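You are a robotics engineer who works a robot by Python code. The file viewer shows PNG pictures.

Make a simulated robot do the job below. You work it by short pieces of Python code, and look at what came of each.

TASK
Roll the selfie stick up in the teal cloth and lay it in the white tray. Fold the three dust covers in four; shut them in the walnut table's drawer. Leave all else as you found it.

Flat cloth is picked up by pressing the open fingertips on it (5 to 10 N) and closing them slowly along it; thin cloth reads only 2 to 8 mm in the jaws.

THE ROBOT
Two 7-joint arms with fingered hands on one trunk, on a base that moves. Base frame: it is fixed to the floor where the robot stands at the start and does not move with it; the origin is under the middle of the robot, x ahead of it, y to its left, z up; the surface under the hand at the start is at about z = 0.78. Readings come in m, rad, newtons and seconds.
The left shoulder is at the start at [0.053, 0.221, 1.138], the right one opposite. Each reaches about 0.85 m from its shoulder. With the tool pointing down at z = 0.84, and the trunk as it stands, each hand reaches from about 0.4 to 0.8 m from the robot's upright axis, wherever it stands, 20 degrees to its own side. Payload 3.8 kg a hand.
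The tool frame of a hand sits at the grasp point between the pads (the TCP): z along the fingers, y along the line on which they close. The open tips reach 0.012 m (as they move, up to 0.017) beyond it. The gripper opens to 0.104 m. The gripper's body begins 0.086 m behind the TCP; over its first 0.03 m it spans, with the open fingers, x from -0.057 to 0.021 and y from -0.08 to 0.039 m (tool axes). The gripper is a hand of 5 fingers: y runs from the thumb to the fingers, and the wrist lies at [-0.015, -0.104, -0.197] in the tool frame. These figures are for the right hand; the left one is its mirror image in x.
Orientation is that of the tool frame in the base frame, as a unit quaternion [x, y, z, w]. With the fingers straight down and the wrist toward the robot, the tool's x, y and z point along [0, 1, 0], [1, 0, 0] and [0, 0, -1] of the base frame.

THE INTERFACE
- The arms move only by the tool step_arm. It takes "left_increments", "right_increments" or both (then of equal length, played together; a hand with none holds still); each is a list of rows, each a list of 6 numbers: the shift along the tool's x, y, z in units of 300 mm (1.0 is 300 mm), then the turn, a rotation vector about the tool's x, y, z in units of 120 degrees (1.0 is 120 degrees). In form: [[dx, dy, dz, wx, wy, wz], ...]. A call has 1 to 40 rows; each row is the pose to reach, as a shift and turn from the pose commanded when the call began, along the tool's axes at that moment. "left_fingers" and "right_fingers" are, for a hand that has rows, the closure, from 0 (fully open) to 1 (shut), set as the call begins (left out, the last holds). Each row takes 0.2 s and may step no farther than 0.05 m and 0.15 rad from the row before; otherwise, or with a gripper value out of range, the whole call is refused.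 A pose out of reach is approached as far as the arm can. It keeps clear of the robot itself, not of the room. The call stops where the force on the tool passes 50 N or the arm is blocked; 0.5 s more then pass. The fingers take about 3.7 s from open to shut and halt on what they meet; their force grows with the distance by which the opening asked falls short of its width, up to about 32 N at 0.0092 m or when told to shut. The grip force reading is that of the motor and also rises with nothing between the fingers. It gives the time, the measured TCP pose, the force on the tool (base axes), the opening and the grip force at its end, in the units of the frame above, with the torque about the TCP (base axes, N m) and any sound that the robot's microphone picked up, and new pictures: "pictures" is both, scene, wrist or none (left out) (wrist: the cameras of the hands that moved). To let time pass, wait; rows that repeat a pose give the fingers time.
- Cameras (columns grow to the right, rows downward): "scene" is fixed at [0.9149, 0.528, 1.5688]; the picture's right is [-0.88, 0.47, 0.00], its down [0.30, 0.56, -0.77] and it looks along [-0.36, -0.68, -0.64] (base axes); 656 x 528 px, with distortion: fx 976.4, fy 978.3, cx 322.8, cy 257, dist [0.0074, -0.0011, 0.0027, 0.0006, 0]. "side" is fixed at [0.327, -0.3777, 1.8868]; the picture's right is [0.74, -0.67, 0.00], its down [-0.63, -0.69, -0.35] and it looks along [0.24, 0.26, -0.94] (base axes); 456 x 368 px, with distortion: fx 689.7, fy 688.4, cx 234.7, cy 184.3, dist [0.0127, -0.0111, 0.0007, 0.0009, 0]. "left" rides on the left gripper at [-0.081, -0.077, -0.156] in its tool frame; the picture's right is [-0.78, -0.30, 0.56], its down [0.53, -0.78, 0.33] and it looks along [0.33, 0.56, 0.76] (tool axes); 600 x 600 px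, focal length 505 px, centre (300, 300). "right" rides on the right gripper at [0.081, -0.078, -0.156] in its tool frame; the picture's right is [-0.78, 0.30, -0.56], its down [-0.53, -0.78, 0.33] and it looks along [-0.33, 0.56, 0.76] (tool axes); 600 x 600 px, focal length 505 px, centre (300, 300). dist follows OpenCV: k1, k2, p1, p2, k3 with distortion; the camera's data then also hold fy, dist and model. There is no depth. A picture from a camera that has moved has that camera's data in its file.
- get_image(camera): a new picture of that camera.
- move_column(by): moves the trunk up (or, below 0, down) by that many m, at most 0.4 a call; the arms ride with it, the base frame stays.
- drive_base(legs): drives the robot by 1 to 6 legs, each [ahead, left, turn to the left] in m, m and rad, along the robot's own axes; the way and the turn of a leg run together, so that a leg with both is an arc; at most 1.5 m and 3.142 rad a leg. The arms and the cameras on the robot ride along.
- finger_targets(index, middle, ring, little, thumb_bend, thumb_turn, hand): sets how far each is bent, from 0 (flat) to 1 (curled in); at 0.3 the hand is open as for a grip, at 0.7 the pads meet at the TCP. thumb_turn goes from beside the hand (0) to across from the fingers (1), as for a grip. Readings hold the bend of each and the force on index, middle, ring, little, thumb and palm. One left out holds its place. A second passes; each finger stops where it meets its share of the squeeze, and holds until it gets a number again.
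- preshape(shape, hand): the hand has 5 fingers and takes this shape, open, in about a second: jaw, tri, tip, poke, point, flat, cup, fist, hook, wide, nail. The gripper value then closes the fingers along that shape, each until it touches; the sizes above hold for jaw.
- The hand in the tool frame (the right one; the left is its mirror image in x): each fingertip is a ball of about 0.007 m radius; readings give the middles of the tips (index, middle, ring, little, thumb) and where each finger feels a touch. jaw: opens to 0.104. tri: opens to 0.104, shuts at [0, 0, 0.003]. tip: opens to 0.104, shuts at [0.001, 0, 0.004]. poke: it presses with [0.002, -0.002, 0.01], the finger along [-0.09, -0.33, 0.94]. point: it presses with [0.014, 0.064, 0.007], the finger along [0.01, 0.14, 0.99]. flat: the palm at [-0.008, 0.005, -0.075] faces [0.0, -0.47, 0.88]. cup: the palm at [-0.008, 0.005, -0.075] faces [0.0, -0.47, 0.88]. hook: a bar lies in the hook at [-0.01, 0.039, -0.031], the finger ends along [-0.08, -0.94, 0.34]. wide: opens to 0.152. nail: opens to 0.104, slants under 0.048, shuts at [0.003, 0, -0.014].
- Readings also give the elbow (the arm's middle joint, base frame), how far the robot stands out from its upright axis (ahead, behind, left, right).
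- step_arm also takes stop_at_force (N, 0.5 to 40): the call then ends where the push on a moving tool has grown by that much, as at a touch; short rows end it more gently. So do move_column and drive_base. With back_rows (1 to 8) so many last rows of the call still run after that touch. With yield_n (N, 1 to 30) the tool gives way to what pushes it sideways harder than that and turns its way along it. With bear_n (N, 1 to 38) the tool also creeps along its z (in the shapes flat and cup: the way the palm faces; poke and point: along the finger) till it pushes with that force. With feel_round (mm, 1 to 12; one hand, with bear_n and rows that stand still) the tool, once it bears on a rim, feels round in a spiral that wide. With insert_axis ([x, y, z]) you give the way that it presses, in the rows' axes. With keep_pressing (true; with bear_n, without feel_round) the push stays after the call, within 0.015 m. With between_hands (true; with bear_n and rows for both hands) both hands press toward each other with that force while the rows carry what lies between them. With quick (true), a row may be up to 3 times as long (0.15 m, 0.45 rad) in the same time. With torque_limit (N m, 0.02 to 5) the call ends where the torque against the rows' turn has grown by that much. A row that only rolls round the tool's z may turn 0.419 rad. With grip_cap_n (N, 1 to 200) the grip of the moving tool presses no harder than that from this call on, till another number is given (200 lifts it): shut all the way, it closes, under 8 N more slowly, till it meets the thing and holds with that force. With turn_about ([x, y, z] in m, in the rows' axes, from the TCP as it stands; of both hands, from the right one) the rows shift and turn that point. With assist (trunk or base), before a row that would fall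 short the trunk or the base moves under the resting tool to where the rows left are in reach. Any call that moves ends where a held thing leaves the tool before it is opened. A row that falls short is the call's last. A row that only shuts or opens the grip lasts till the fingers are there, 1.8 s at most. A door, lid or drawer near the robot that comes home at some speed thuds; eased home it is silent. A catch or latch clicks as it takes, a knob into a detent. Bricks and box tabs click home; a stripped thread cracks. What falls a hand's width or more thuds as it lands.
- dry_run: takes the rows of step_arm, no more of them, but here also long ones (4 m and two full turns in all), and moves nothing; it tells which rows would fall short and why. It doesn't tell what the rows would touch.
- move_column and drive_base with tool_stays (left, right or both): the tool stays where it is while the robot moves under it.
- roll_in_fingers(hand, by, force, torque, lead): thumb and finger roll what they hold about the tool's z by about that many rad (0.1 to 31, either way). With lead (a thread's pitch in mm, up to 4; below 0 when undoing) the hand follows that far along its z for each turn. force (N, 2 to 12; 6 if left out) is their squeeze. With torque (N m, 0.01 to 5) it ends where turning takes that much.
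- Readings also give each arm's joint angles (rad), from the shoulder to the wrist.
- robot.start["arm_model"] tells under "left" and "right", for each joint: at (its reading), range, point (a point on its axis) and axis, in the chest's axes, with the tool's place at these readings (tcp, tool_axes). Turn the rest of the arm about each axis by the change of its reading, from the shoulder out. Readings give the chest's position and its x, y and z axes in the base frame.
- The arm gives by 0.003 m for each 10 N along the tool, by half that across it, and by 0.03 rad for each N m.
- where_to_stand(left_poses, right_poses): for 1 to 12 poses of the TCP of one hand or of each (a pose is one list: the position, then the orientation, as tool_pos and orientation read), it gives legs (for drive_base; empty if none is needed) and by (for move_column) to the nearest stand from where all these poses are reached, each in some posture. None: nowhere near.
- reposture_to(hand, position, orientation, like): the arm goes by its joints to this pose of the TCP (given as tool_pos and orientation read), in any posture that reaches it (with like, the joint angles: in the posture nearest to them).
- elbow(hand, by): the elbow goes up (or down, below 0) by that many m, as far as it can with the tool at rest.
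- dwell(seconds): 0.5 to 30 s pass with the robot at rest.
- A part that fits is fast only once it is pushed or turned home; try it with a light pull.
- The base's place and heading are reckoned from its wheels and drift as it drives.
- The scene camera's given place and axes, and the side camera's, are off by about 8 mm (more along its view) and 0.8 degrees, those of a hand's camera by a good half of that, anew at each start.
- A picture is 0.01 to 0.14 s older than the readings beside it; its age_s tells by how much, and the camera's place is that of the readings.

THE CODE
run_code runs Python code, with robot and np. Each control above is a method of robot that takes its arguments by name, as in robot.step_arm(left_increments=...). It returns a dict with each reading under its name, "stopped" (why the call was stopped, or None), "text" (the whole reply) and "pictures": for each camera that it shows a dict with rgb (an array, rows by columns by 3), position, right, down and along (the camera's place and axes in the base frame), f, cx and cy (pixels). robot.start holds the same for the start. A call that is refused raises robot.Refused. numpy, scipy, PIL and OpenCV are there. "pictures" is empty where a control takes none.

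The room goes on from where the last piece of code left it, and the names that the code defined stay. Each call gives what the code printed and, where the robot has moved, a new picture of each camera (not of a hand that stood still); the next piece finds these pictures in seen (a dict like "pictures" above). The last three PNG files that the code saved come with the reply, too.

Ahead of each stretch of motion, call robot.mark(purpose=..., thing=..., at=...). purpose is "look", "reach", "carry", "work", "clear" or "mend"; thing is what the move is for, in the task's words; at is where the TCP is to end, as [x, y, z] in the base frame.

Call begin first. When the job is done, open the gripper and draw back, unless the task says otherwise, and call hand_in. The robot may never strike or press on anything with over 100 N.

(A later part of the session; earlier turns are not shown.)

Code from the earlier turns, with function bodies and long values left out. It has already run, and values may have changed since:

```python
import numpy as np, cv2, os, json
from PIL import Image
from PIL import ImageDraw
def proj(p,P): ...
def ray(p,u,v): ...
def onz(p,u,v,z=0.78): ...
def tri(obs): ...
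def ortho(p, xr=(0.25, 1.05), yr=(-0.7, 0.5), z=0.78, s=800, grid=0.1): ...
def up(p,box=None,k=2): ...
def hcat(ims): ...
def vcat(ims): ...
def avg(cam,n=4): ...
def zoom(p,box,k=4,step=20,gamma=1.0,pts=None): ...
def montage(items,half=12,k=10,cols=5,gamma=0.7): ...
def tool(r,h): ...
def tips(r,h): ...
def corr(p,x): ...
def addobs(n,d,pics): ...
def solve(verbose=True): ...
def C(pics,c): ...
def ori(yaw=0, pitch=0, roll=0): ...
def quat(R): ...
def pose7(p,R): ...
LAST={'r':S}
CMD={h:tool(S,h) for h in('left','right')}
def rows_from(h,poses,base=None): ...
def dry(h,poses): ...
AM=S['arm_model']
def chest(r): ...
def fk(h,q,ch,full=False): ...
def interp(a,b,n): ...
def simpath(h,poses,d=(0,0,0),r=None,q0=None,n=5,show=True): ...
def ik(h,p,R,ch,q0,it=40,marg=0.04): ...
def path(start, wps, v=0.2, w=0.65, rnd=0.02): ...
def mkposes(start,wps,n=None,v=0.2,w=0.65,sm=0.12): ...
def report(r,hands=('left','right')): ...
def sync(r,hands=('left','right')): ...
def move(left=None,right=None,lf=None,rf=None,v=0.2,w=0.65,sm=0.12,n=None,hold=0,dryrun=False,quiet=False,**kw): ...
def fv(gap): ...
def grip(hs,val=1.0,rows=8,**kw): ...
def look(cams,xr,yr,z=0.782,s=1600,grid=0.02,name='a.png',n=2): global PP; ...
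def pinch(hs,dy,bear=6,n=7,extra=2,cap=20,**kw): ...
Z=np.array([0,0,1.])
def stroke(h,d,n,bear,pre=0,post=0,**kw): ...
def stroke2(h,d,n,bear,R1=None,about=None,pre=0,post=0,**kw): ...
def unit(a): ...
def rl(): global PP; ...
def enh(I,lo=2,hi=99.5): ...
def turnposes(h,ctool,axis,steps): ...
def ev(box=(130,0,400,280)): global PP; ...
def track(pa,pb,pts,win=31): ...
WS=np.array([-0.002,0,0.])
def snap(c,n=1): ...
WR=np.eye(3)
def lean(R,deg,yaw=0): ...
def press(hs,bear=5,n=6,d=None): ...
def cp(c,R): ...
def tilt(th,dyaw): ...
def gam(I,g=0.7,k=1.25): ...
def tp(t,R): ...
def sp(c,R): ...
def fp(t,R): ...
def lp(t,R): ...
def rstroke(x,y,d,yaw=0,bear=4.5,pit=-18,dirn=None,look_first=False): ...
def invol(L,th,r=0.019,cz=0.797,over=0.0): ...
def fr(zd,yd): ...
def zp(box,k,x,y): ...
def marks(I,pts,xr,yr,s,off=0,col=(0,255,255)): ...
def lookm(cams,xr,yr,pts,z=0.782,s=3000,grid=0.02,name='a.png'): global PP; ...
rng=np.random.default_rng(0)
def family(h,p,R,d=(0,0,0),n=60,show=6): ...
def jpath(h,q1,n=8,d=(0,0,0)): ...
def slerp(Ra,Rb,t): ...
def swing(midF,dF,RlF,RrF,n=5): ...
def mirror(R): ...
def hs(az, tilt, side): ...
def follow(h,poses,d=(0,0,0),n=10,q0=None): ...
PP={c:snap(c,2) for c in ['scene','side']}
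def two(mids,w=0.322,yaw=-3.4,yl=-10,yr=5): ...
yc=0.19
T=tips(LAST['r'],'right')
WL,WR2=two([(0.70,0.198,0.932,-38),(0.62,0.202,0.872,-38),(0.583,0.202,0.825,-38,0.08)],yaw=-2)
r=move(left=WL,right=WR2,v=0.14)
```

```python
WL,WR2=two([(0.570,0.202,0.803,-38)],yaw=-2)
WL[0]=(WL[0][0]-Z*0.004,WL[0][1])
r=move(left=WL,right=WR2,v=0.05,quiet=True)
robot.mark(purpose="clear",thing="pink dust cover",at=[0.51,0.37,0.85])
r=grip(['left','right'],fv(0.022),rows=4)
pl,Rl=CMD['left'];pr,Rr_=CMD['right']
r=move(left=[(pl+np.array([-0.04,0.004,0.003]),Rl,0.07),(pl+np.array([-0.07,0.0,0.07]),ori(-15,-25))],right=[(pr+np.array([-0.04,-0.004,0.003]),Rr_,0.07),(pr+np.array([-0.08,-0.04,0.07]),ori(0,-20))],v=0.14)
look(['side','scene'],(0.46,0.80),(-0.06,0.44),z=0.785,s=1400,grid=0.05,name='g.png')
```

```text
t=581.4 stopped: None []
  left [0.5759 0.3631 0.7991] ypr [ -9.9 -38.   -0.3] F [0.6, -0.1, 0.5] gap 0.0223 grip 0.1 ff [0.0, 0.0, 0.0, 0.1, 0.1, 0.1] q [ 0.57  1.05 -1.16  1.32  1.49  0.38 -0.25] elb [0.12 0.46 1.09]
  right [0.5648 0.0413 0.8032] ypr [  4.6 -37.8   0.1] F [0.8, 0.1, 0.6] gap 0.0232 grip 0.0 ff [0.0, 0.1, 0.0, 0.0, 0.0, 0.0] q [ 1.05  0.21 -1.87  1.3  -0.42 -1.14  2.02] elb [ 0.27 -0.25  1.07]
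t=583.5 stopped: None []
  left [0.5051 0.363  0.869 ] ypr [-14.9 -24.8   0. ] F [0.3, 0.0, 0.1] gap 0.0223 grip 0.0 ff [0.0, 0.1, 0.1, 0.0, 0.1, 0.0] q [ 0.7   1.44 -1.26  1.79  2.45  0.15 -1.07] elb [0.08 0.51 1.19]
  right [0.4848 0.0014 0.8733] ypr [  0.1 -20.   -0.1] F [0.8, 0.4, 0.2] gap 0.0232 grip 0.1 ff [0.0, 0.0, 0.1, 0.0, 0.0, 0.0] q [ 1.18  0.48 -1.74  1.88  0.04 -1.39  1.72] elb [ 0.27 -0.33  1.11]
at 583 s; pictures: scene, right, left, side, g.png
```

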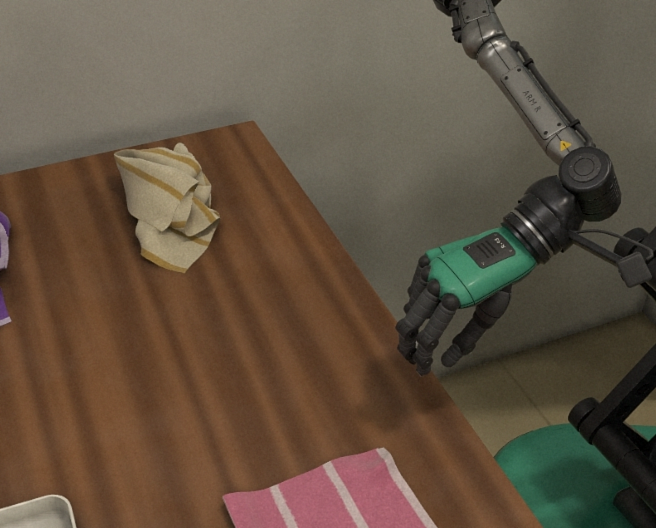

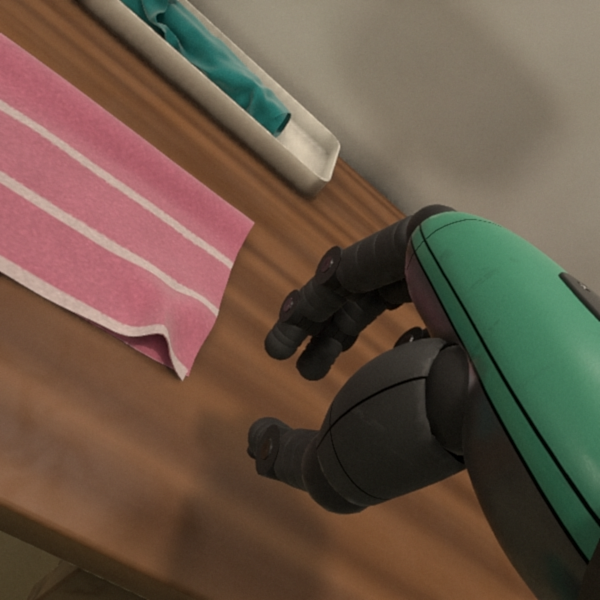

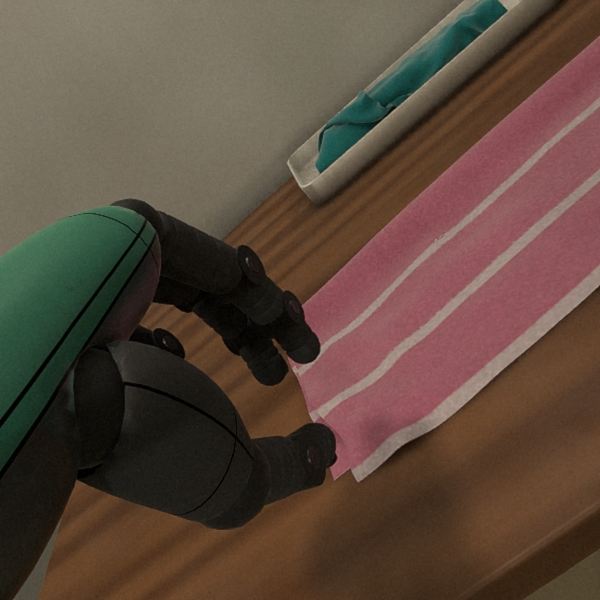

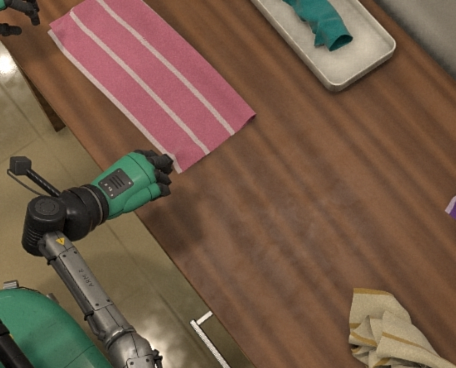

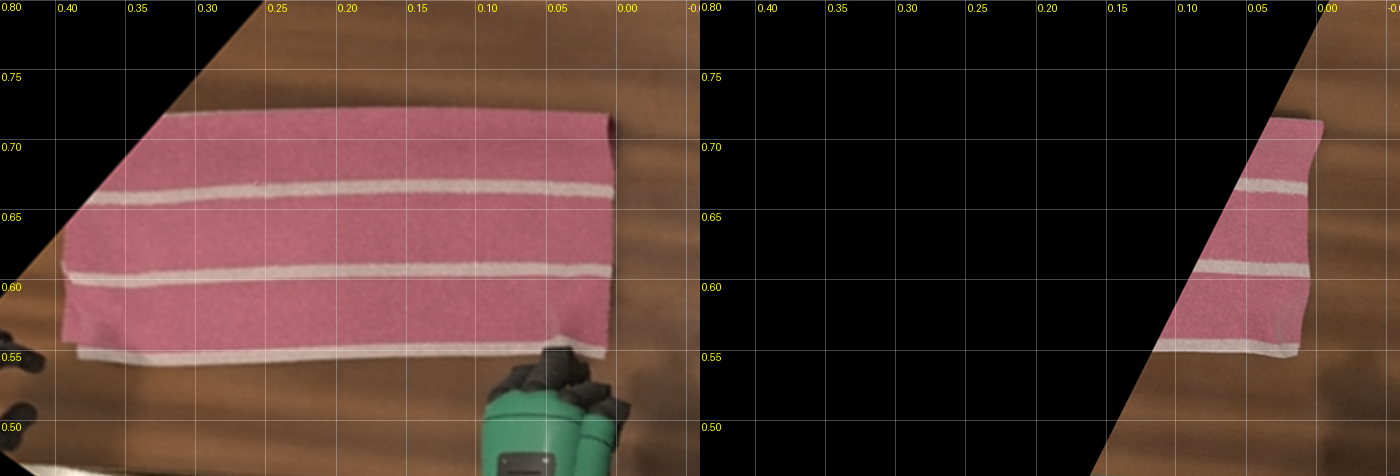

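```python
robot.mark(purpose="reach",thing="drawer of the walnut table",at=[0.39,-0.26,0.73])
r=robot.drive_base(legs=[[0.08,0.15,0.0]]); LAST['r']=r; sync(r); report(r); print([l for l in r['text'].split('\n') if 'base' in l or 'stands out' in l or 'chest' in l])
print([k for k in r if k not in('text','pictures')])
o=family('right',(0.33,-0.24,0.80),ori(0,-45),d=(0,0,-0.09))
```

```text
t=585.5 stopped: None []
  left [0.5818 0.5148 0.8691] ypr [-14.6 -24.8  -0. ] F [0.2, -0.4, 0.3] gap 0.0223 grip 0.0 ff [0.1, 0.0, 0.2, 0.0, 0.0, 0.0] q [ 0.7   1.44 -1.26  1.79  2.44  0.15 -1.07] elb [0.15 0.66 1.19]
  right [0.5622 0.1532 0.873 ] ypr [  0.2 -20.   -0.1] F [0.7, 0.0, -0.4] gap 0.0232 grip 0.0 ff [0.1, 0.1, 0.1, 0.1, 0.1, 0.1] q [ 1.18  0.47 -1.74  1.88  0.04 -1.39  1.72] elb [ 0.35 -0.18  1.11]
['stands out: [0.55, 0.39, 0.57, 0.39]', 'chest position: [0.0645, 0.1522, 1.2357]', 'chest axes: [[0.9982, -0.0005, -0.0602], [0.0005, 1.0, 0.0], [0.0602, -0.0001, 0.9982]]']
['stopped', 'clock', 'left_tool_pos', 'left_orientation', 'left_ft_force', 'left_moment', 'left_finger_gap', 'left_grip_force', 'left_shape', 'left_bend', 'left_finger forces', 'left_fingertips', 'left_joint angles', 'left_elbow', 'right_tool_pos', 'right_orientation', 'right_ft_force', 'right_moment', 'right_finger_gap', 'right_grip_force', 'right_shape', 'right_bend', 'right_finger forces', 'right_fingertips', 'right_joint angles', 'right_elbow', 'trunk travel left (down, up)', 'robot x, y, heading', 'stands out', 'chest position', 'chest axes']
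  q [-0.66 -0.36  0.91  2.2   1.82 -0.93 -1.57] elbow [-0.07  0.01  0.92] marg 0.04
  q [-1.01 -0.    0.64  2.2  -0.78  0.54  1.24] elbow [-0.14 -0.09  0.98] marg 0.14
  q [-1.11  0.15  0.58  2.2  -0.42  0.44  0.96] elbow [-0.15 -0.13  1.01] marg 0.04
  q [-1.11  0.15  0.58  2.2  -0.42  0.44  0.95] elbow [-0.15 -0.13  1.01] marg 0.04
  q [ 1.13  1.94 -2.44  2.2   1.46  1.12 -0.42] elbow [ 0.02 -0.35  1.17] marg 0.12
  q [ 0.45  1.8  -1.88  2.2   1.6   1.33 -0.43] elbow [ 0.08 -0.36  1.18] marg 0.31
  q [-0.46  1.82 -1.07  2.2   1.72  1.52 -0.41] elbow [ 0.14 -0.36  1.18] marg 0.31
at 586 s; pictures: scene, right, left, side
```

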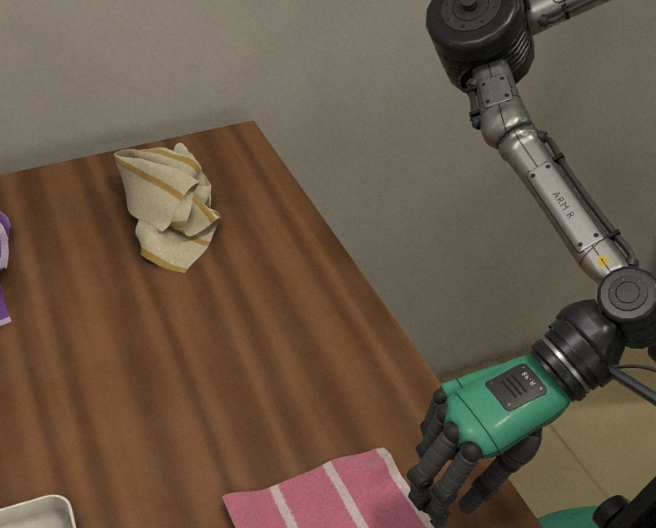

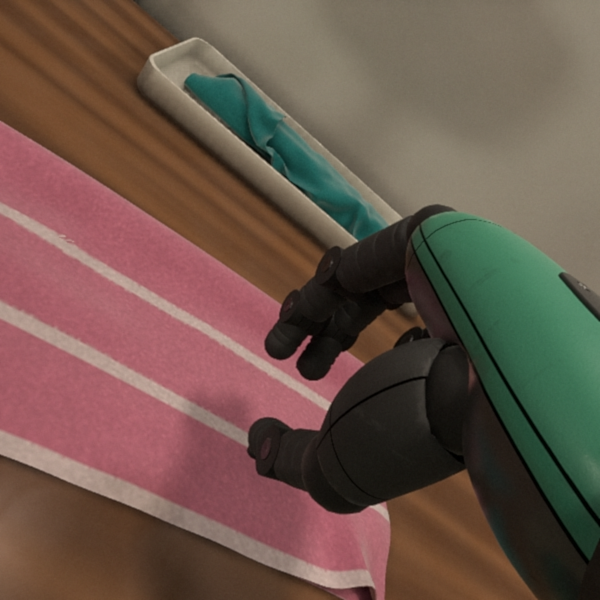

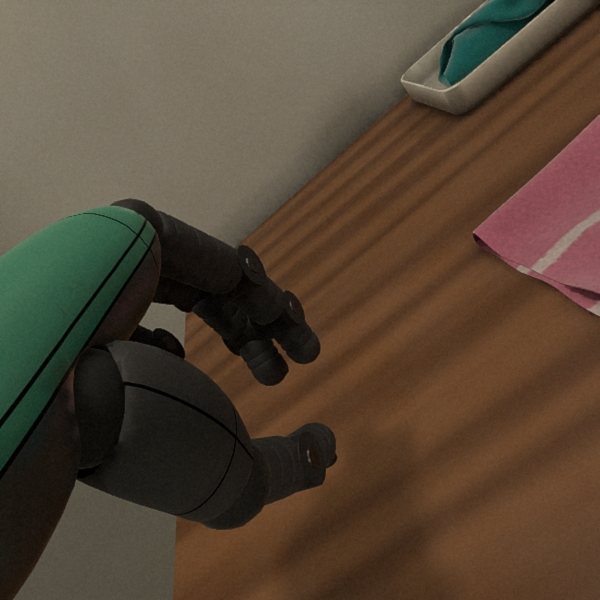

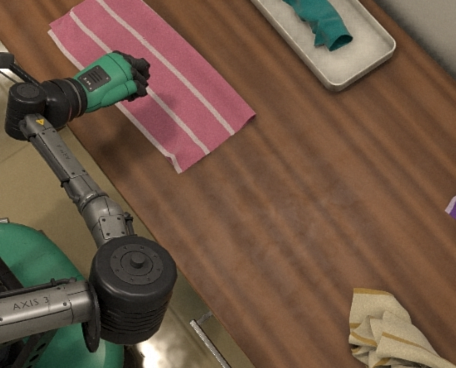

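```python
W=[(np.array([0.46,-0.06,0.87]),ori(0,-22)),(np.array([0.335,-0.235,0.815]),ori(-3,-28))]
r=move(right=W,dryrun=True); print(follow('right',W)[:3], follow('right',W+[(np.array([0.39,-0.26,0.72]),ori(-3,-35)),(np.array([0.12,-0.245,0.72]),ori(-3,-35))])[:3])
if 'every row is in reach' in r['text']:
    r=move(right=W,rf=fv(0.05),v=0.22)
```

```text
14 rows; every row is in reach
right 
(array([ 0.2943,  1.7028, -1.6457,  2.1711, -1.235 , -1.0663,  2.5899]), np.float64(3.329919321565557e-05), np.float64(0.34214713910691996)) (array([-0.458 ,  1.2045, -1.445 ,  1.5462, -1.595 , -1.6532,  2.8214]), np.float64(3.329919321565557e-05), np.float64(0.18054065347345327))
t=588.5 stopped: None []
  right [ 0.3341 -0.2357  0.8143] ypr [ -2.9 -27.8   0.2] F [1.1, 0.2, 0.1] gap 0.0487 grip 0.0 ff [0.1, 0.1, 0.0, 0.0, 0.1, 0.1] q [ 0.81  1.73 -2.13  2.17 -1.28 -0.99  2.57] elb [ 0.08 -0.36  1.24]
at 589 s; pictures: scene, right, side
```

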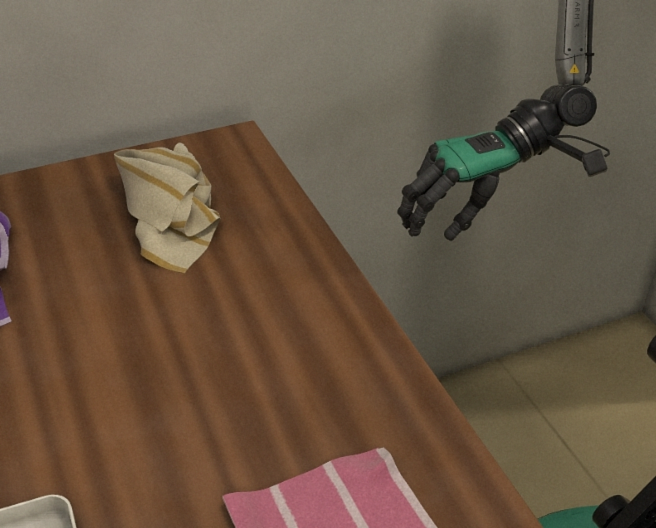

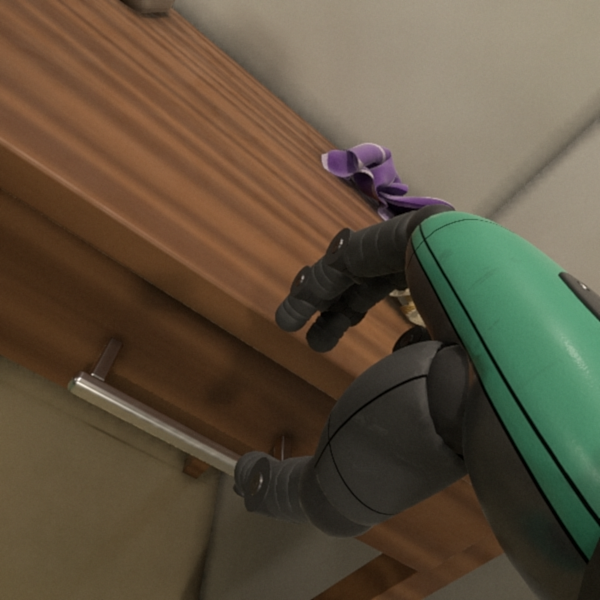

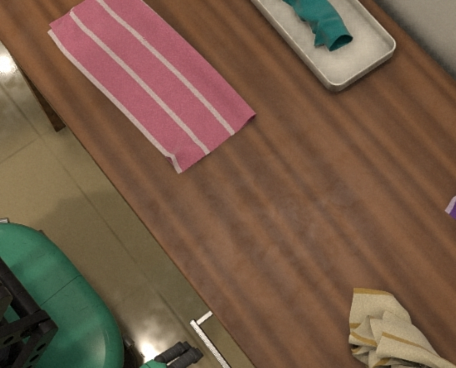

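```python
PP={c:snap(c,2) for c in ['right','side']}
S,Rc=PP['side'],PP['right']
hcat([zoom(Rc,(0,140,520,600),k=2.1,step=40,gamma=0.6),zoom(S,(175,295,255,368),k=6,step=10,gamma=0.8)]).save('g.png')
H1,e=tri([(Rc,77,383),(S,193.5,323)]); print('bar left end',H1,e)
print('post foot',tri([(Rc,116,340),(S,211,314)]))
# front plane ortho
def planeimg(p,x0,yr,zr,s=1500):
    Hh=int((zr[1]-zr[0])*s);Ww=int((yr[1]-yr[0])*s)
    Zz=zr[1]-(np.arange(Hh)+.5)/s; Y=yr[1]-(np.arange(Ww)+.5)/s
    ZZ,YY=np.meshgrid(Zz,Y,indexing='ij'); P=np.stack([x0+0.06*YY,YY,ZZ],-1)
    uv=np.nan_to_num(proj(p,P),nan=-1e4).astype(np.float32)
    I=gam(Image.fromarray(cv2.remap(np.ascontiguousarray(p['rgb']),uv[...,0],uv[...,1],cv2.INTER_CUBIC))); D=ImageDraw.Draw(I,'RGBA')
    for z in np.arange(np.ceil(zr[0]/0.02)*0.02,zr[1],0.02): rr=(zr[1]-z)*s; D.line([(0,rr),(Ww,rr)],fill=(255,255,255,50)); D.text((2,rr),'%.2f'%z,fill=(255,255,0,255))
    for y in np.arange(np.ceil(yr[0]/0.05)*0.05,yr[1],0.05): c=(yr[1]-y)*s; D.line([(c,0),(c,Hh)],fill=(255,255,255,50)); D.text((c+2,2),'%.2f'%y,fill=(255,255,0,255))
    return I
planeimg(Rc,0.4455,(-0.70,0.0),(0.56,0.82),s=2000).save('h.png')
```

```text
bar left end [ 0.4062 -0.184   0.6939] [5.5927546209435475, 1.7637813819551214]
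post foot (array([ 0.4376, -0.193 ,  0.7062]), [7.088541445742968, 2.458047317433578])
at 589 s; pictures: g.png, h.png
```

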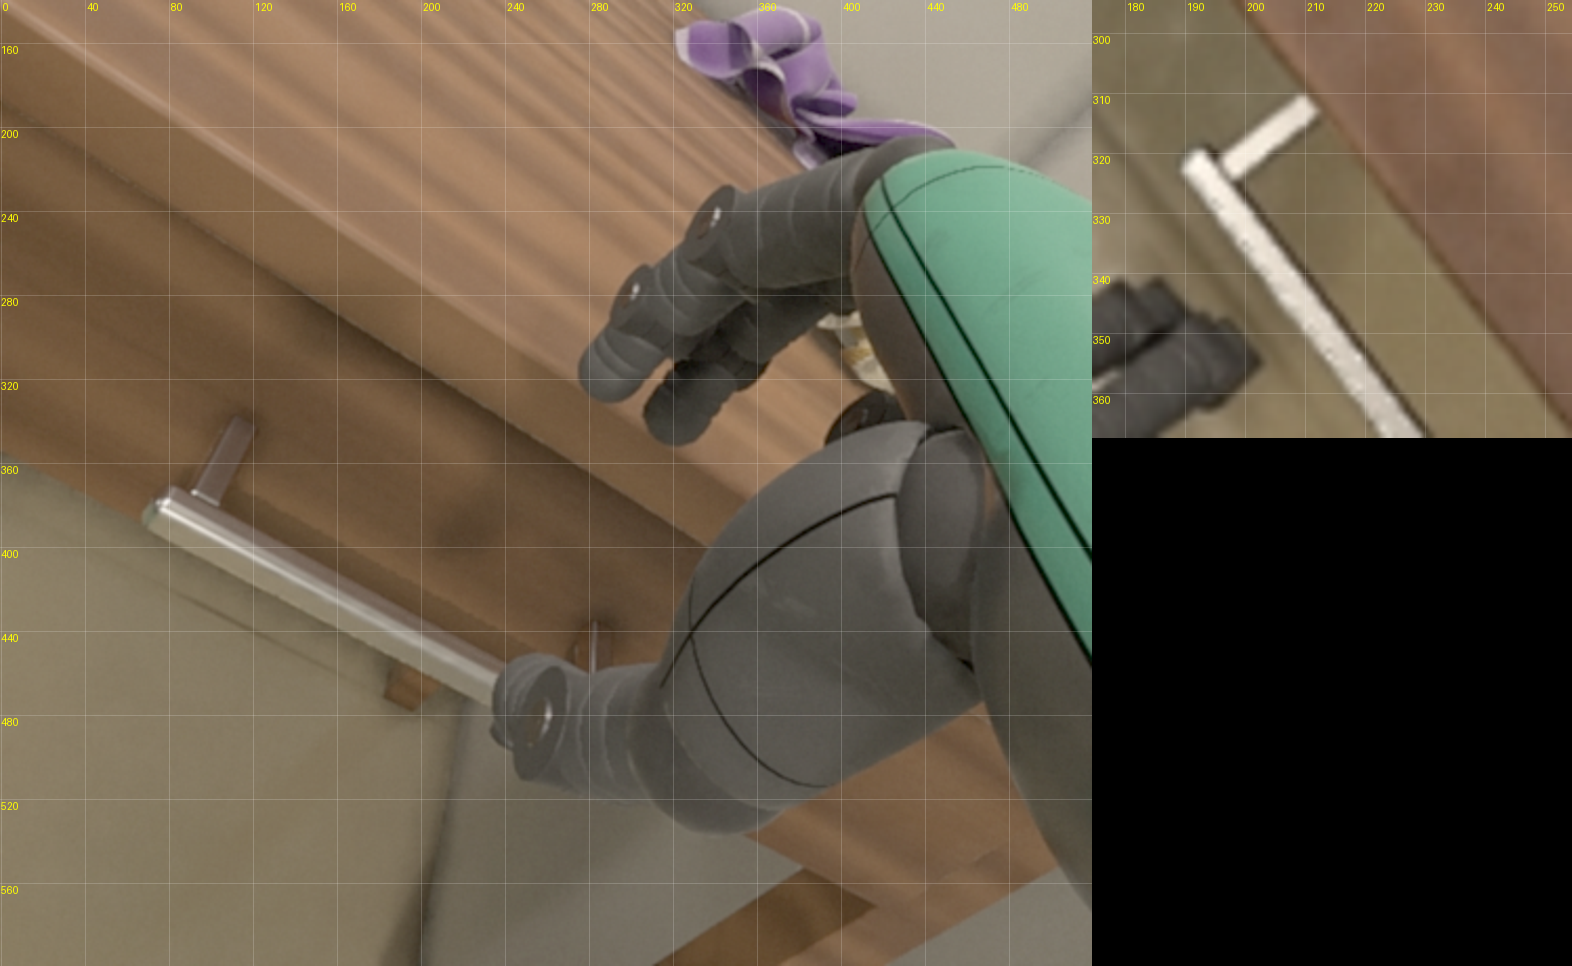

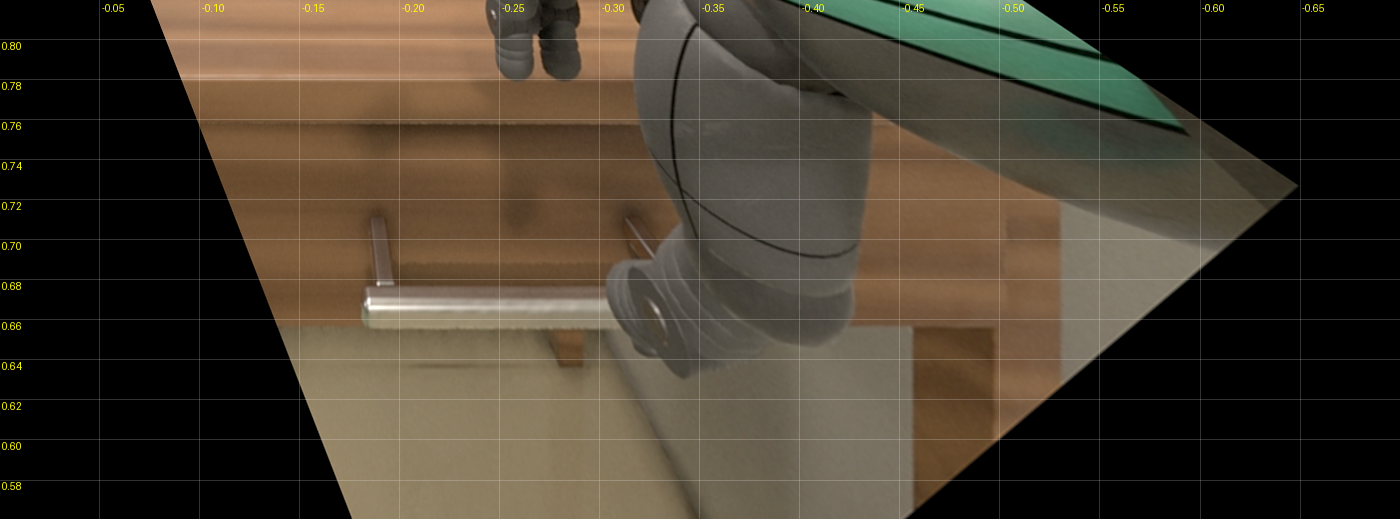

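```python
for uv in [(77,383),(150,423),(225,462)]: print(onz(Rc,*uv,0.705))
for uv in [(191.7,320.8),(210,345),(226,366)]: print('side',onz(S,*uv,0.705))
print(tri([(Rc,74,381),(S,191.7,320.8)]))
print('edge',[onz(Rc,*uv,0.781) for uv in [(20,151),(240,285)]],[onz(S,*uv,0.781) for uv in [(200,298),(252,361)]])
def best(h,poses,d,n=40):
    cp,cR=chest(LAST['r']); ch=(cp+np.array(d),cR); rg=np.array(AM[h]['range']); out=[]
    for i in range(n):
        q0=rg[:,0]+(rg[:,1]-rg[:,0])*rng.uniform(0.15,0.85,7); q0[3]=rng.uniform(1,2.3)
        q,e,a,pts=ik(h,*poses[0],ch,q0,it=60)
        if e<0.002 and a<0.02:
            q2,me,mg,p2=follow(h,poses[1:],d=d,q0=q,n=6)
            if me<0.004: out.append((mg,q,q2,pts[3],p2[3]))
    out.sort(key=lambda t:-t[0])
    for o in out[:3]: print('   mg %.2f'%o[0],o[1].round(2),'->',o[2].round(2),o[3].round(2),o[4].round(2))
PH=[(np.array([0.40,-0.254,0.705]),ori(-3,-48)),(np.array([0.13,-0.238,0.705]),ori(-3,-48))]
for d in [(0,0.07,0),(0,0.07,-0.09),(-0.1,0.07,-0.09),(-0.18,0,-0.09),(-0.18,-0.1,0)]:
    print(d, 'from now:',follow('right',PH,d=d)[:3]); best('right',PH,d,n=25)
```

```text
[ 0.3973 -0.1796  0.705 ]
[ 0.3936 -0.2239  0.705 ]
[ 0.3908 -0.2741  0.705 ]
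side [ 0.4045 -0.1838  0.705 ]
side [ 0.4013 -0.2346  0.705 ]
side [ 0.3987 -0.2777  0.705 ]
(array([ 0.4057, -0.1806,  0.6955]), [3.1658343017291966, 0.9628477693058272])
edge [array([ 0.4416, -0.0995,  0.781 ]), array([ 0.4449, -0.2273,  0.781 ])] [array([ 0.4328, -0.1776,  0.781 ]), array([ 0.429 , -0.3052,  0.781 ])]
(0, 0.07, 0) from now: (array([-0.3786,  1.0614, -1.4869,  1.1998, -1.571 , -1.8265,  2.962 ]), np.float64(0.03072135959722979), np.float64(0.040000000000000036))
   mg 0.41 [-0.31  0.1   0.72  1.2  -0.82  0.9   0.92] -> [-0.69  0.01  0.92  1.06 -0.65  1.42  0.78] [ 0.02 -0.05  0.96] [-0.08 -0.02  1.01]
   mg 0.38 [-0.39  0.95 -0.54  1.2   1.1   1.01 -0.01] -> [-0.76  0.89 -0.76  1.06  1.15  1.62  0.01] [ 0.05 -0.23  1.06] [-0.03 -0.21  1.08]
   mg 0.37 [-0.37  0.97 -0.59  1.2   1.14  1.03 -0.02] -> [-0.74  0.91 -0.8   1.06  1.18  1.64  0.01] [ 0.05 -0.23  1.06] [-0.02 -0.22  1.08]
(0, 0.07, -0.09) from now: (array([-0.491 ,  1.3201, -1.4627,  1.5115, -1.6137, -1.9284,  2.962 ]), np.float64(0.0001642481775402076), np.float64(0.040000000000000036))
   mg 0.26 [-0.63  0.26  0.55  1.63 -0.49  0.59  0.94] -> [-0.89 -0.14  0.97  1.51 -0.63  1.29  0.98] [-0.05 -0.09  0.91] [-0.12  0.02  0.96]
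   mg 0.22 [-0.68  0.33  0.49  1.63 -0.3   0.56  0.81] -> [-0.93 -0.11  0.92  1.51 -0.57  1.26  0.94] [-0.06 -0.11  0.92] [-0.13  0.01  0.97]
   mg 0.19 [-0.27 -0.13  0.99  1.63 -1.31  0.97  1.36] -> [-0.76 -0.21  1.14  1.51 -0.81  1.38  1.08] [0.03 0.01 0.86] [-0.1   0.04  0.93]
(-0.1, 0.07, -0.09) from now: (array([-0.2065,  1.4389, -1.5334,  1.6596, -1.556 , -1.7201,  2.9305]), np.float64(2.6662660798695943e-05), np.float64(0.07142044170563988))
   mg 0.34 [-0.3   1.2  -0.54  1.49  1.43  0.83 -0.2 ] -> [-0.64  1.42 -1.05  1.66  1.53  1.66 -0.21] [-0.01 -0.27  1.02] [-0.03 -0.28  1.08]
   mg 0.29 [ 0.31  1.34 -1.35  1.49  1.67  1.03 -0.2 ] -> [-0.21  1.44 -1.53  1.66  1.59  1.72 -0.21] [ 0.03 -0.28  1.05] [-0.01 -0.28  1.08]
   mg 0.28 [-0.29  0.22  0.56  1.49 -0.92  0.55  1.21] -> [-0.78 -0.12  0.89  1.66 -0.74  1.06  1.06] [-0.07 -0.08  0.87] [-0.2   0.01  0.93]
(-0.18, 0, -0.09) from now: (array([-0.1017,  1.4159, -1.4256,  1.8526, -1.5152, -1.5211,  2.707 ]), np.float64(2.3056765943753132e-05), np.float64(0.29493071168474794))
   mg 0.30 [ 0.33  1.14 -1.14  1.47 -1.4  -0.83  2.69] -> [-0.22  1.41 -1.29  1.85 -1.53 -1.5   2.71] [-0.03 -0.32  1.01] [-0.09 -0.35  1.07]
   mg 0.29 [-0.15  0.23  0.32  1.47 -0.86  0.32  1.1 ] -> [-0.83 -0.12  0.6   1.85 -0.67  0.75  0.91] [-0.11 -0.14  0.86] [-0.29 -0.05  0.94]
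   mg 0.26 [-0.18  0.33  0.23  1.47 -0.51  0.26  0.85] -> [-0.89 -0.02  0.53  1.85 -0.48  0.69  0.78] [-0.11 -0.17  0.87] [-0.3  -0.08  0.95]
(-0.18, -0.1, 0) from now: (array([-0.1549,  0.9814, -1.3153,  1.5792, -1.598 , -1.4504,  2.5567]), np.float64(2.645929601281145e-05), np.float64(0.44522370646677034))
   mg 0.71 [ 0.15  0.68 -0.85  1.19  1.43  0.77 -0.52] -> [-0.44  0.9  -0.91  1.58  1.35  1.28 -0.56] [-0.03 -0.34  0.99] [-0.16 -0.38  1.05]
   mg 0.65 [ 0.24  0.73 -1.02  1.19  1.55  0.85 -0.53] -> [-0.33  0.94 -1.08  1.58  1.44  1.36 -0.58] [-0.02 -0.35  1.01] [-0.14 -0.39  1.05]
   mg 0.53 [ 0.03  0.57 -0.57  1.19  1.17  0.64 -0.46] -> [-0.63  0.77 -0.62  1.58  1.15  1.13 -0.51] [-0.06 -0.31  0.98] [-0.2  -0.36  1.05]
at 589 s; pictures: none, as the robot has not moved
```

```python
r=robot.drive_base(legs=[[0.0,0.07,0.0]]); LAST['r']=r; sync(r); print(r['robot x, y, heading'],r['stopped'])
WL=[(np.array([0.64,0.36,0.97]),ori(-55,-10))]
WR2=[(np.array([0.335,-0.25,0.835]),ori(-3,-42))]
r=move(left=WL,right=WR2,dryrun=True)
if 'every row is in reach' in r['text']:
    r=move(left=WL,right=WR2,rf=fv(0.034),v=0.2)
    r=robot.move_column(by=-0.09); LAST['r']=r; sync(r); report(r); print(r['chest position'])
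```

```text
[0.0772, 0.2219, -0.004] None
9 rows; every row is in reach
left 
t=592.8 stopped: None []
  left [0.6401 0.3596 0.9704] ypr [-55.2 -10.   -0. ] F [0.1, -0.4, 0.4] gap 0.0223 grip 0.1 ff [0.0, 0.1, 0.0, 0.1, 0.0, 0.0] q [ 1.97  0.79 -2.29  1.58  2.5  -0.39 -0.86] elb [0.32 0.64 1.29]
  right [ 0.3349 -0.2498  0.8358] ypr [ -3.  -42.1  -0.2] F [1.1, 0.3, 0.0] gap 0.0331 grip 0.0 ff [0.1, 0.1, 0.0, 0.0, 0.1, 0.1] q [ 0.78  1.72 -2.16  1.9  -1.53 -1.25  2.92] elb [ 0.08 -0.29  1.24]
t=594.4 stopped: None []
  left [0.6399 0.3601 0.8808] ypr [-55.2 -10.    0.2] F [0.0, -0.3, 0.0] gap 0.0223 grip 0.1 ff [0.0, 0.0, 0.0, 0.0, 0.0, 0.0] q [ 1.26  0.97 -1.21  1.71  1.59 -0.79 -0.38] elb [0.3  0.67 1.06]
  right [ 0.335  -0.2505  0.746 ] ypr [ -2.9 -41.9  -0.2] F [1.2, 0.2, 0.2] gap 0.0331 grip 0.1 ff [0.0, 0.1, 0.0, 0.0, 0.0, 0.1] q [ 0.22  1.72 -1.65  1.93 -1.49 -1.4   2.93] elb [ 0.13 -0.29  1.15]
[0.0905, 0.2216, 1.1422]
at 594 s; pictures: scene, right, left, side
```

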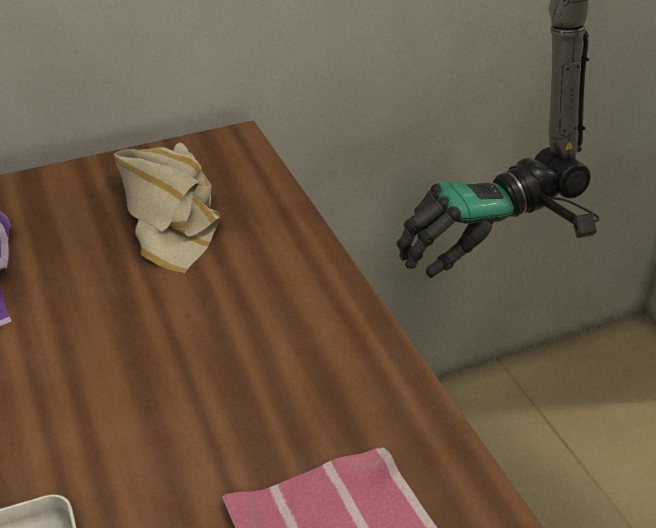

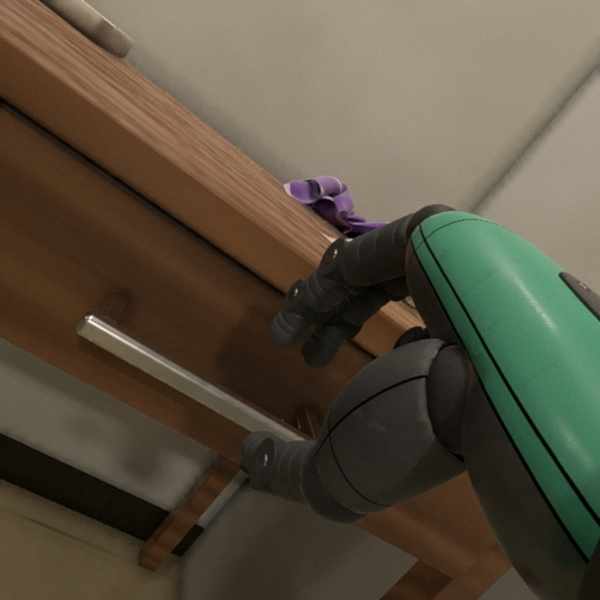

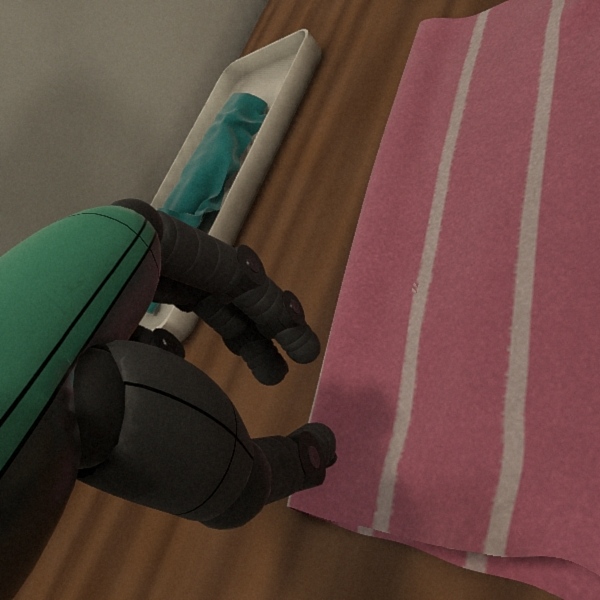

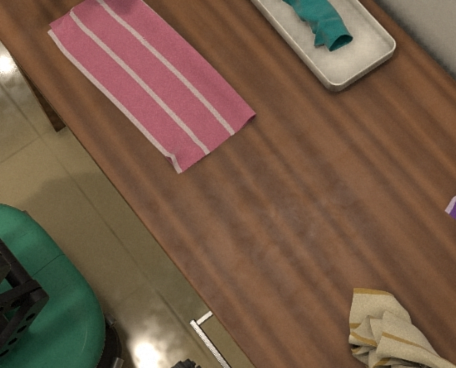

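```python
Rc0=Rc; PP={c:snap(c,2) for c in ['right','side']}; Rc=PP['right']; S=PP['side']
print('end',tri([(Rc0,74,381),(Rc,84,323)]),tri([(Rc,84,323),(S,191.7,320.8)]))
print('foot',tri([(Rc0,116,340),(Rc,118,303)]))
for x in (0.395,0.40,0.405):
  for uv in [(84,323),(200,390),(290,441)]:
    d=ray(Rc,*uv);o=np.array(Rc['position']); t=(x+0.06*0.18+0.06*o[1]-o[0])/(d[0]-0.06*d[1]); print(x,(o+d*t).round(4),end=' ')
  print()
planeimg(Rc,0.4455,(-0.70,0.0),(0.56,0.82),s=2000).save('h.png')
RH=ori(-3,-45)
print(dry('right',[(np.array([0.398,-0.254,0.70]),RH),(np.array([0.26,-0.246,0.70]),RH),(np.array([0.13,-0.238,0.70]),RH)]))
```

```text
end (array([ 0.4072, -0.1802,  0.6949]), [1.8828641056719848, 2.2149919342419855]) (array([ 0.4053, -0.1816,  0.6958]), [1.5102952559439686, 0.3471242288189281])
foot (array([ 0.4588, -0.1933,  0.6895]), [1.684703636953168, 1.909767640112536])
0.395 [ 0.395  -0.1801  0.7013] 0.395 [ 0.3913 -0.2419  0.7008] 0.395 [ 0.3879 -0.2978  0.7009] 
0.4 [ 0.4    -0.1805  0.6987] 0.4 [ 0.3962 -0.2437  0.6983] 0.4 [ 0.3927 -0.3008  0.6984] 
0.405 [ 0.4049 -0.181   0.6962] 0.405 [ 0.4011 -0.2456  0.6957] 0.405 [ 0.3976 -0.3039  0.6958] 
every row is in reach
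right fingertips at the last pose, as now bent (base frame): [[0.15, -0.23, 0.713], [0.149, -0.248, 0.713], [0.085, -0.26, 0.733], [0.079, -0.271, 0.737], [0.114, -0.237, 0.679]]
at 594 s; pictures: scene, side, h.png
```

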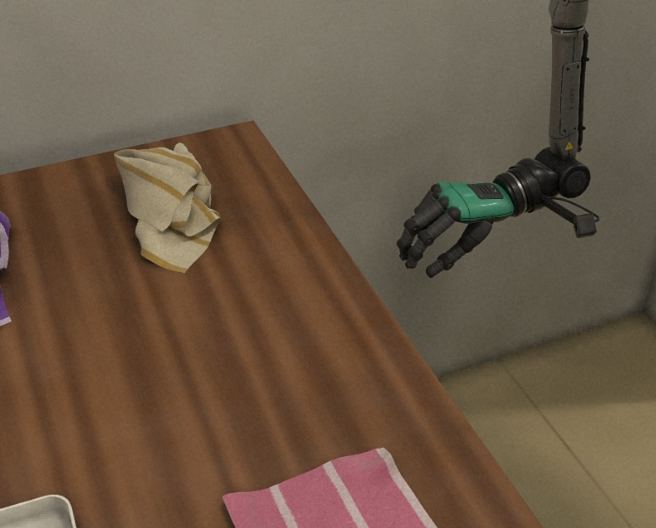

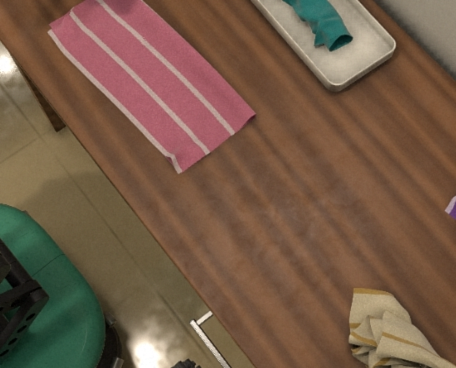

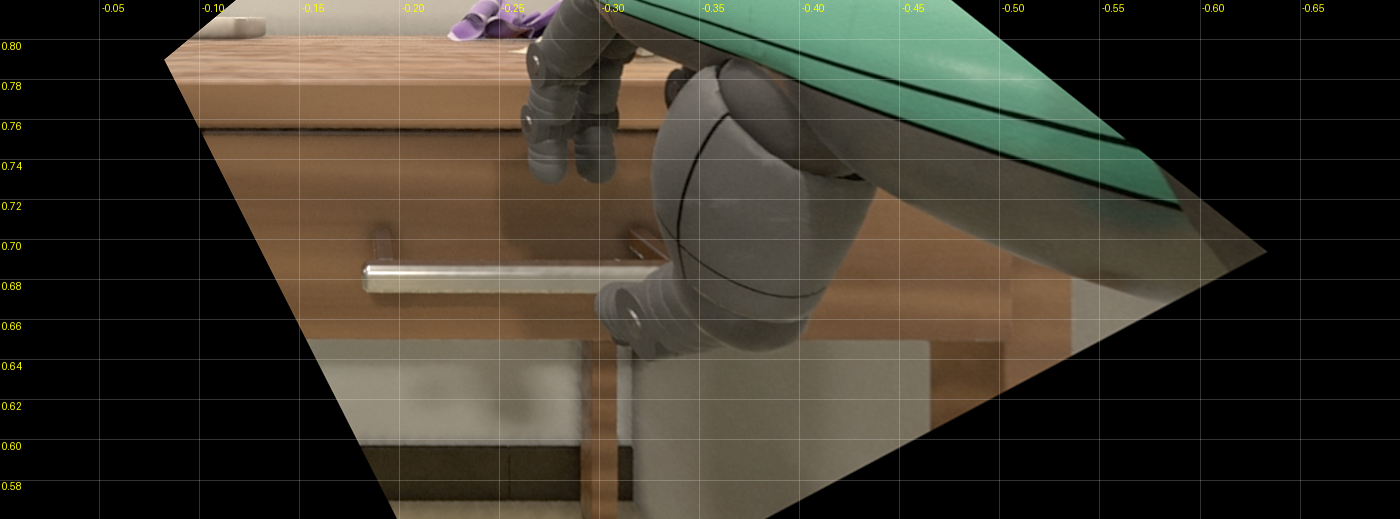

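```python
HB=np.array([0.4015,-0.257,0.695]); RH=ori(-3.4,-46); G=HB+0.006*RH[:,2]
robot.mark(purpose="reach",thing="drawer handle",at=list(map(float,G)))
r=move(right=[(G-0.045*RH[:,2],RH),(G-0.015*RH[:,2],RH,0.06)],v=0.1,quiet=True)
r=move(right=[(G,RH)],v=0.04,stop_at_force=6)
im=gam(Image.fromarray(snap('right')['rgb'])); im.save('h.png')
if r['stopped'] is None:
    r=grip(['right'],1.0,rows=5,grip_cap_n=30); print(tips(r,'right'))
```

```text
t=597.5 stopped: None []
  right [ 0.406  -0.2574  0.6896] ypr [ -3.4 -46.   -0.2] F [1.1, 0.3, 0.7] gap 0.0331 grip 0.1 ff [0.0, 0.1, 0.0, 0.0, 0.0, 0.0] q [ 0.3   1.46 -1.56  1.63 -1.46 -1.31  2.95] elb [ 0.14 -0.29  1.08]
t=600.3 stopped: None []
  right [ 0.4073 -0.2579  0.688 ] ypr [ -4.  -46.1   0.5] F [5.0, -1.3, 0.5] gap 0.0 grip 30.2 ff [23.6, 9.6, 0.1, 0.1, 32.8, 0.0] q [ 0.3   1.45 -1.56  1.63 -1.46 -1.31  2.96] elb [ 0.14 -0.29  1.07]
[[ 0.4155 -0.2487  0.6893]
 [ 0.4107 -0.2677  0.6897]
 [ 0.3547 -0.2795  0.7283]
 [ 0.3506 -0.2907  0.7305]
 [ 0.4052 -0.2575  0.6812]]
at 600 s; pictures: scene, right, side, h.png
```

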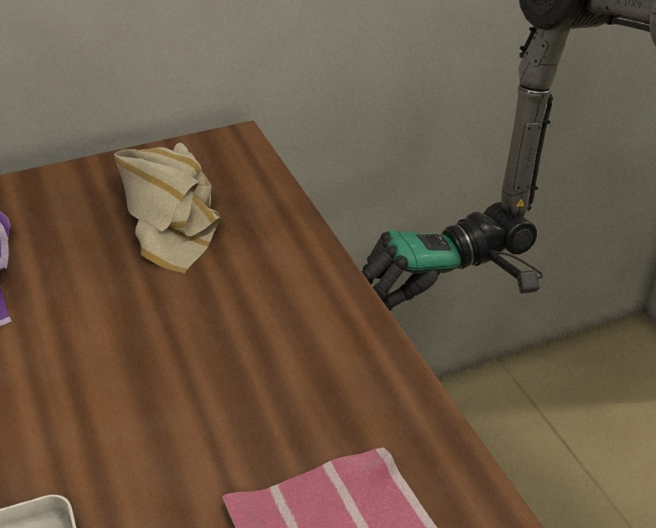

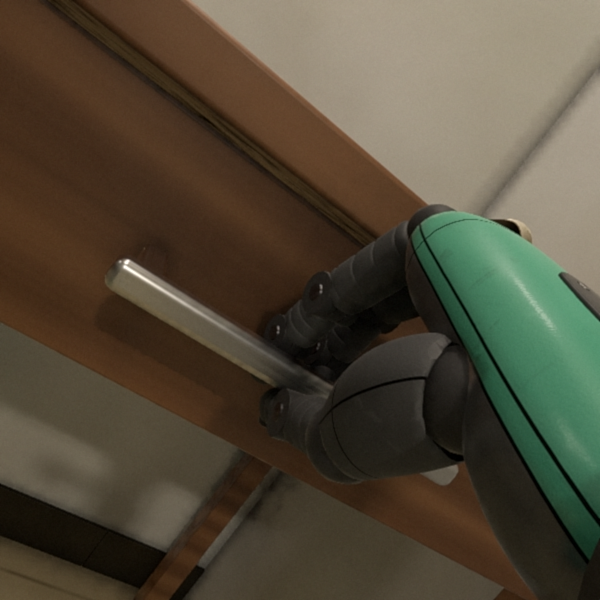

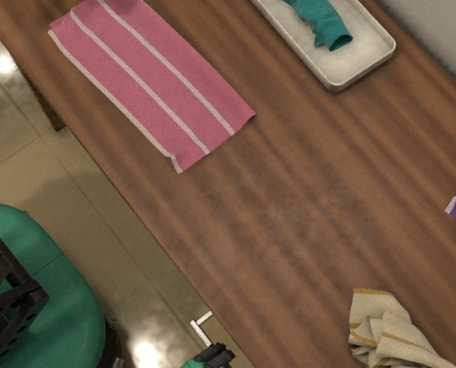

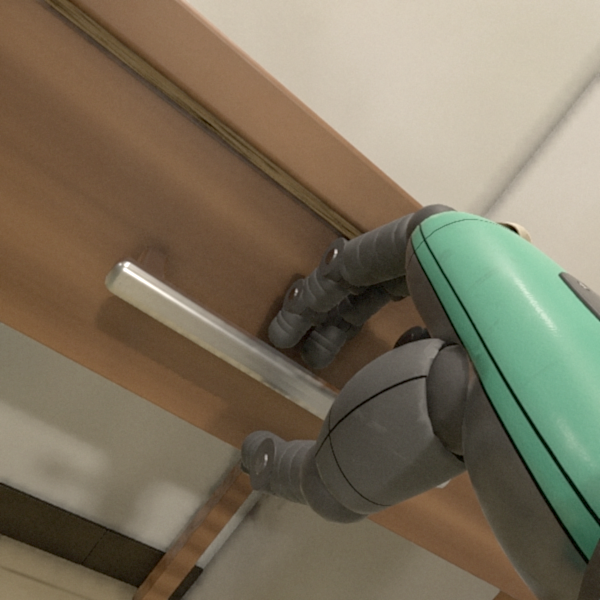

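```python
DD=unit(176.6); sync(r,['right']); p0,Rh=CMD['right']; HP0=p0.copy()
robot.mark(purpose="work",thing="drawer of the walnut table",at=list(map(float,p0+DD*0.27)))
r=move(right=[(p0+DD*0.02,Rh,0.04),(p0+DD*0.15,Rh,0.08)],yield_n=5)
print(r['text'][:300])
```

```text
t=603.3 stopped: None []
  right [ 0.2621 -0.25    0.6874] ypr [ -3.9 -46.4   0.2] F [11.7, -1.7, -1.4] gap 0.0 grip 30.3 ff [23.7, 12.1, 0.1, 0.1, 31.6, 0.0] q [ 0.05  1.43 -1.7   1.62 -1.51 -1.7   2.96] elb [ 0.12 -0.29  1.07]
clock: 603.3
left_tool_pos: [0.6409, 0.3592, 0.8791]
left_orientation: [0.951, 0.298, 0.027, 0.083]
left_ft_force: [0.1, -0.4, 0.1]
left_moment: [0.06, 0.02, 0.03]
left_finger_gap: 0.0223
left_grip_force: 0.0
left_shape: tri
left_bend: [0.61, 0.61, 0.95, 0.96, 0.61, 1.0]
left_finger forces: [0.1, 0.
at 603 s; pictures: scene, right, side
```

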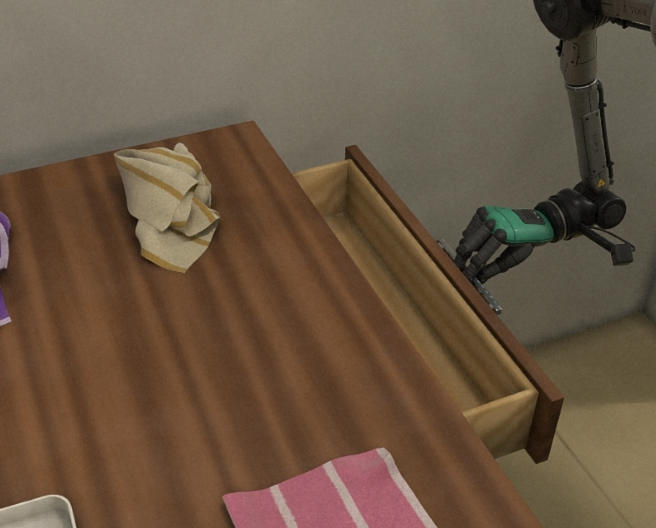

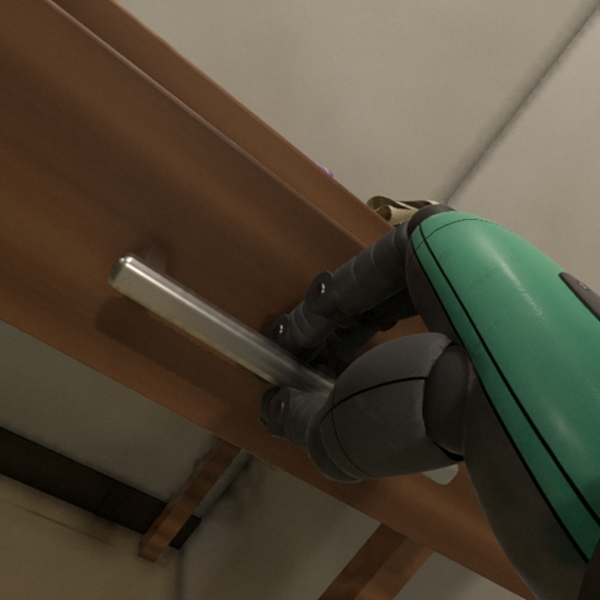

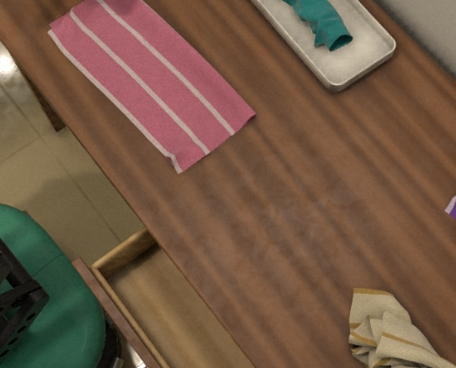

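```python
PP={c:snap(c,2) for c in ['scene','side']}; S,C_=PP['side'],PP['scene']
hcat([zoom(C_,(270,120,590,480),k=2.6,step=20,gamma=0.75),zoom(S,(0,190,200,368),k=4,step=20,gamma=0.6)]).save('g.png')
print('front left top near',tri([(C_,563,398),(S,74,264)]),'far',tri([(C_,551,401),(S,83,258)]))
print('inner left corner top',tri([(C_,531,390),(S,99,271)]))
print('right front top',onz(C_,357,145,0.75),onz(C_,349,162,0.745))
p,Rh=CMD['right']
for L in (0.12,0.15,0.18): print(L,dry('right',[(p+DD*L/2,Rh),(p+DD*L,Rh)]).split('\n')[0])
```

```text
front left top near (array([0.3145, 0.0148, 0.7429]), [1.6622665958248573, 1.1058170017830102]) far (array([0.3314, 0.013 , 0.7447]), [2.512578998426427, 1.6564191819456726])
inner left corner top (array([ 0.3362, -0.0181,  0.7343]), [4.355886484780729, 2.931223047037151])
right front top [ 0.2796 -0.5185  0.75  ] [ 0.308 -0.491  0.745]
0.12 every row is in reach
0.15 every row is in reach
0.18 every row is in reach
at 603 s; pictures: scene, side, g.png
```

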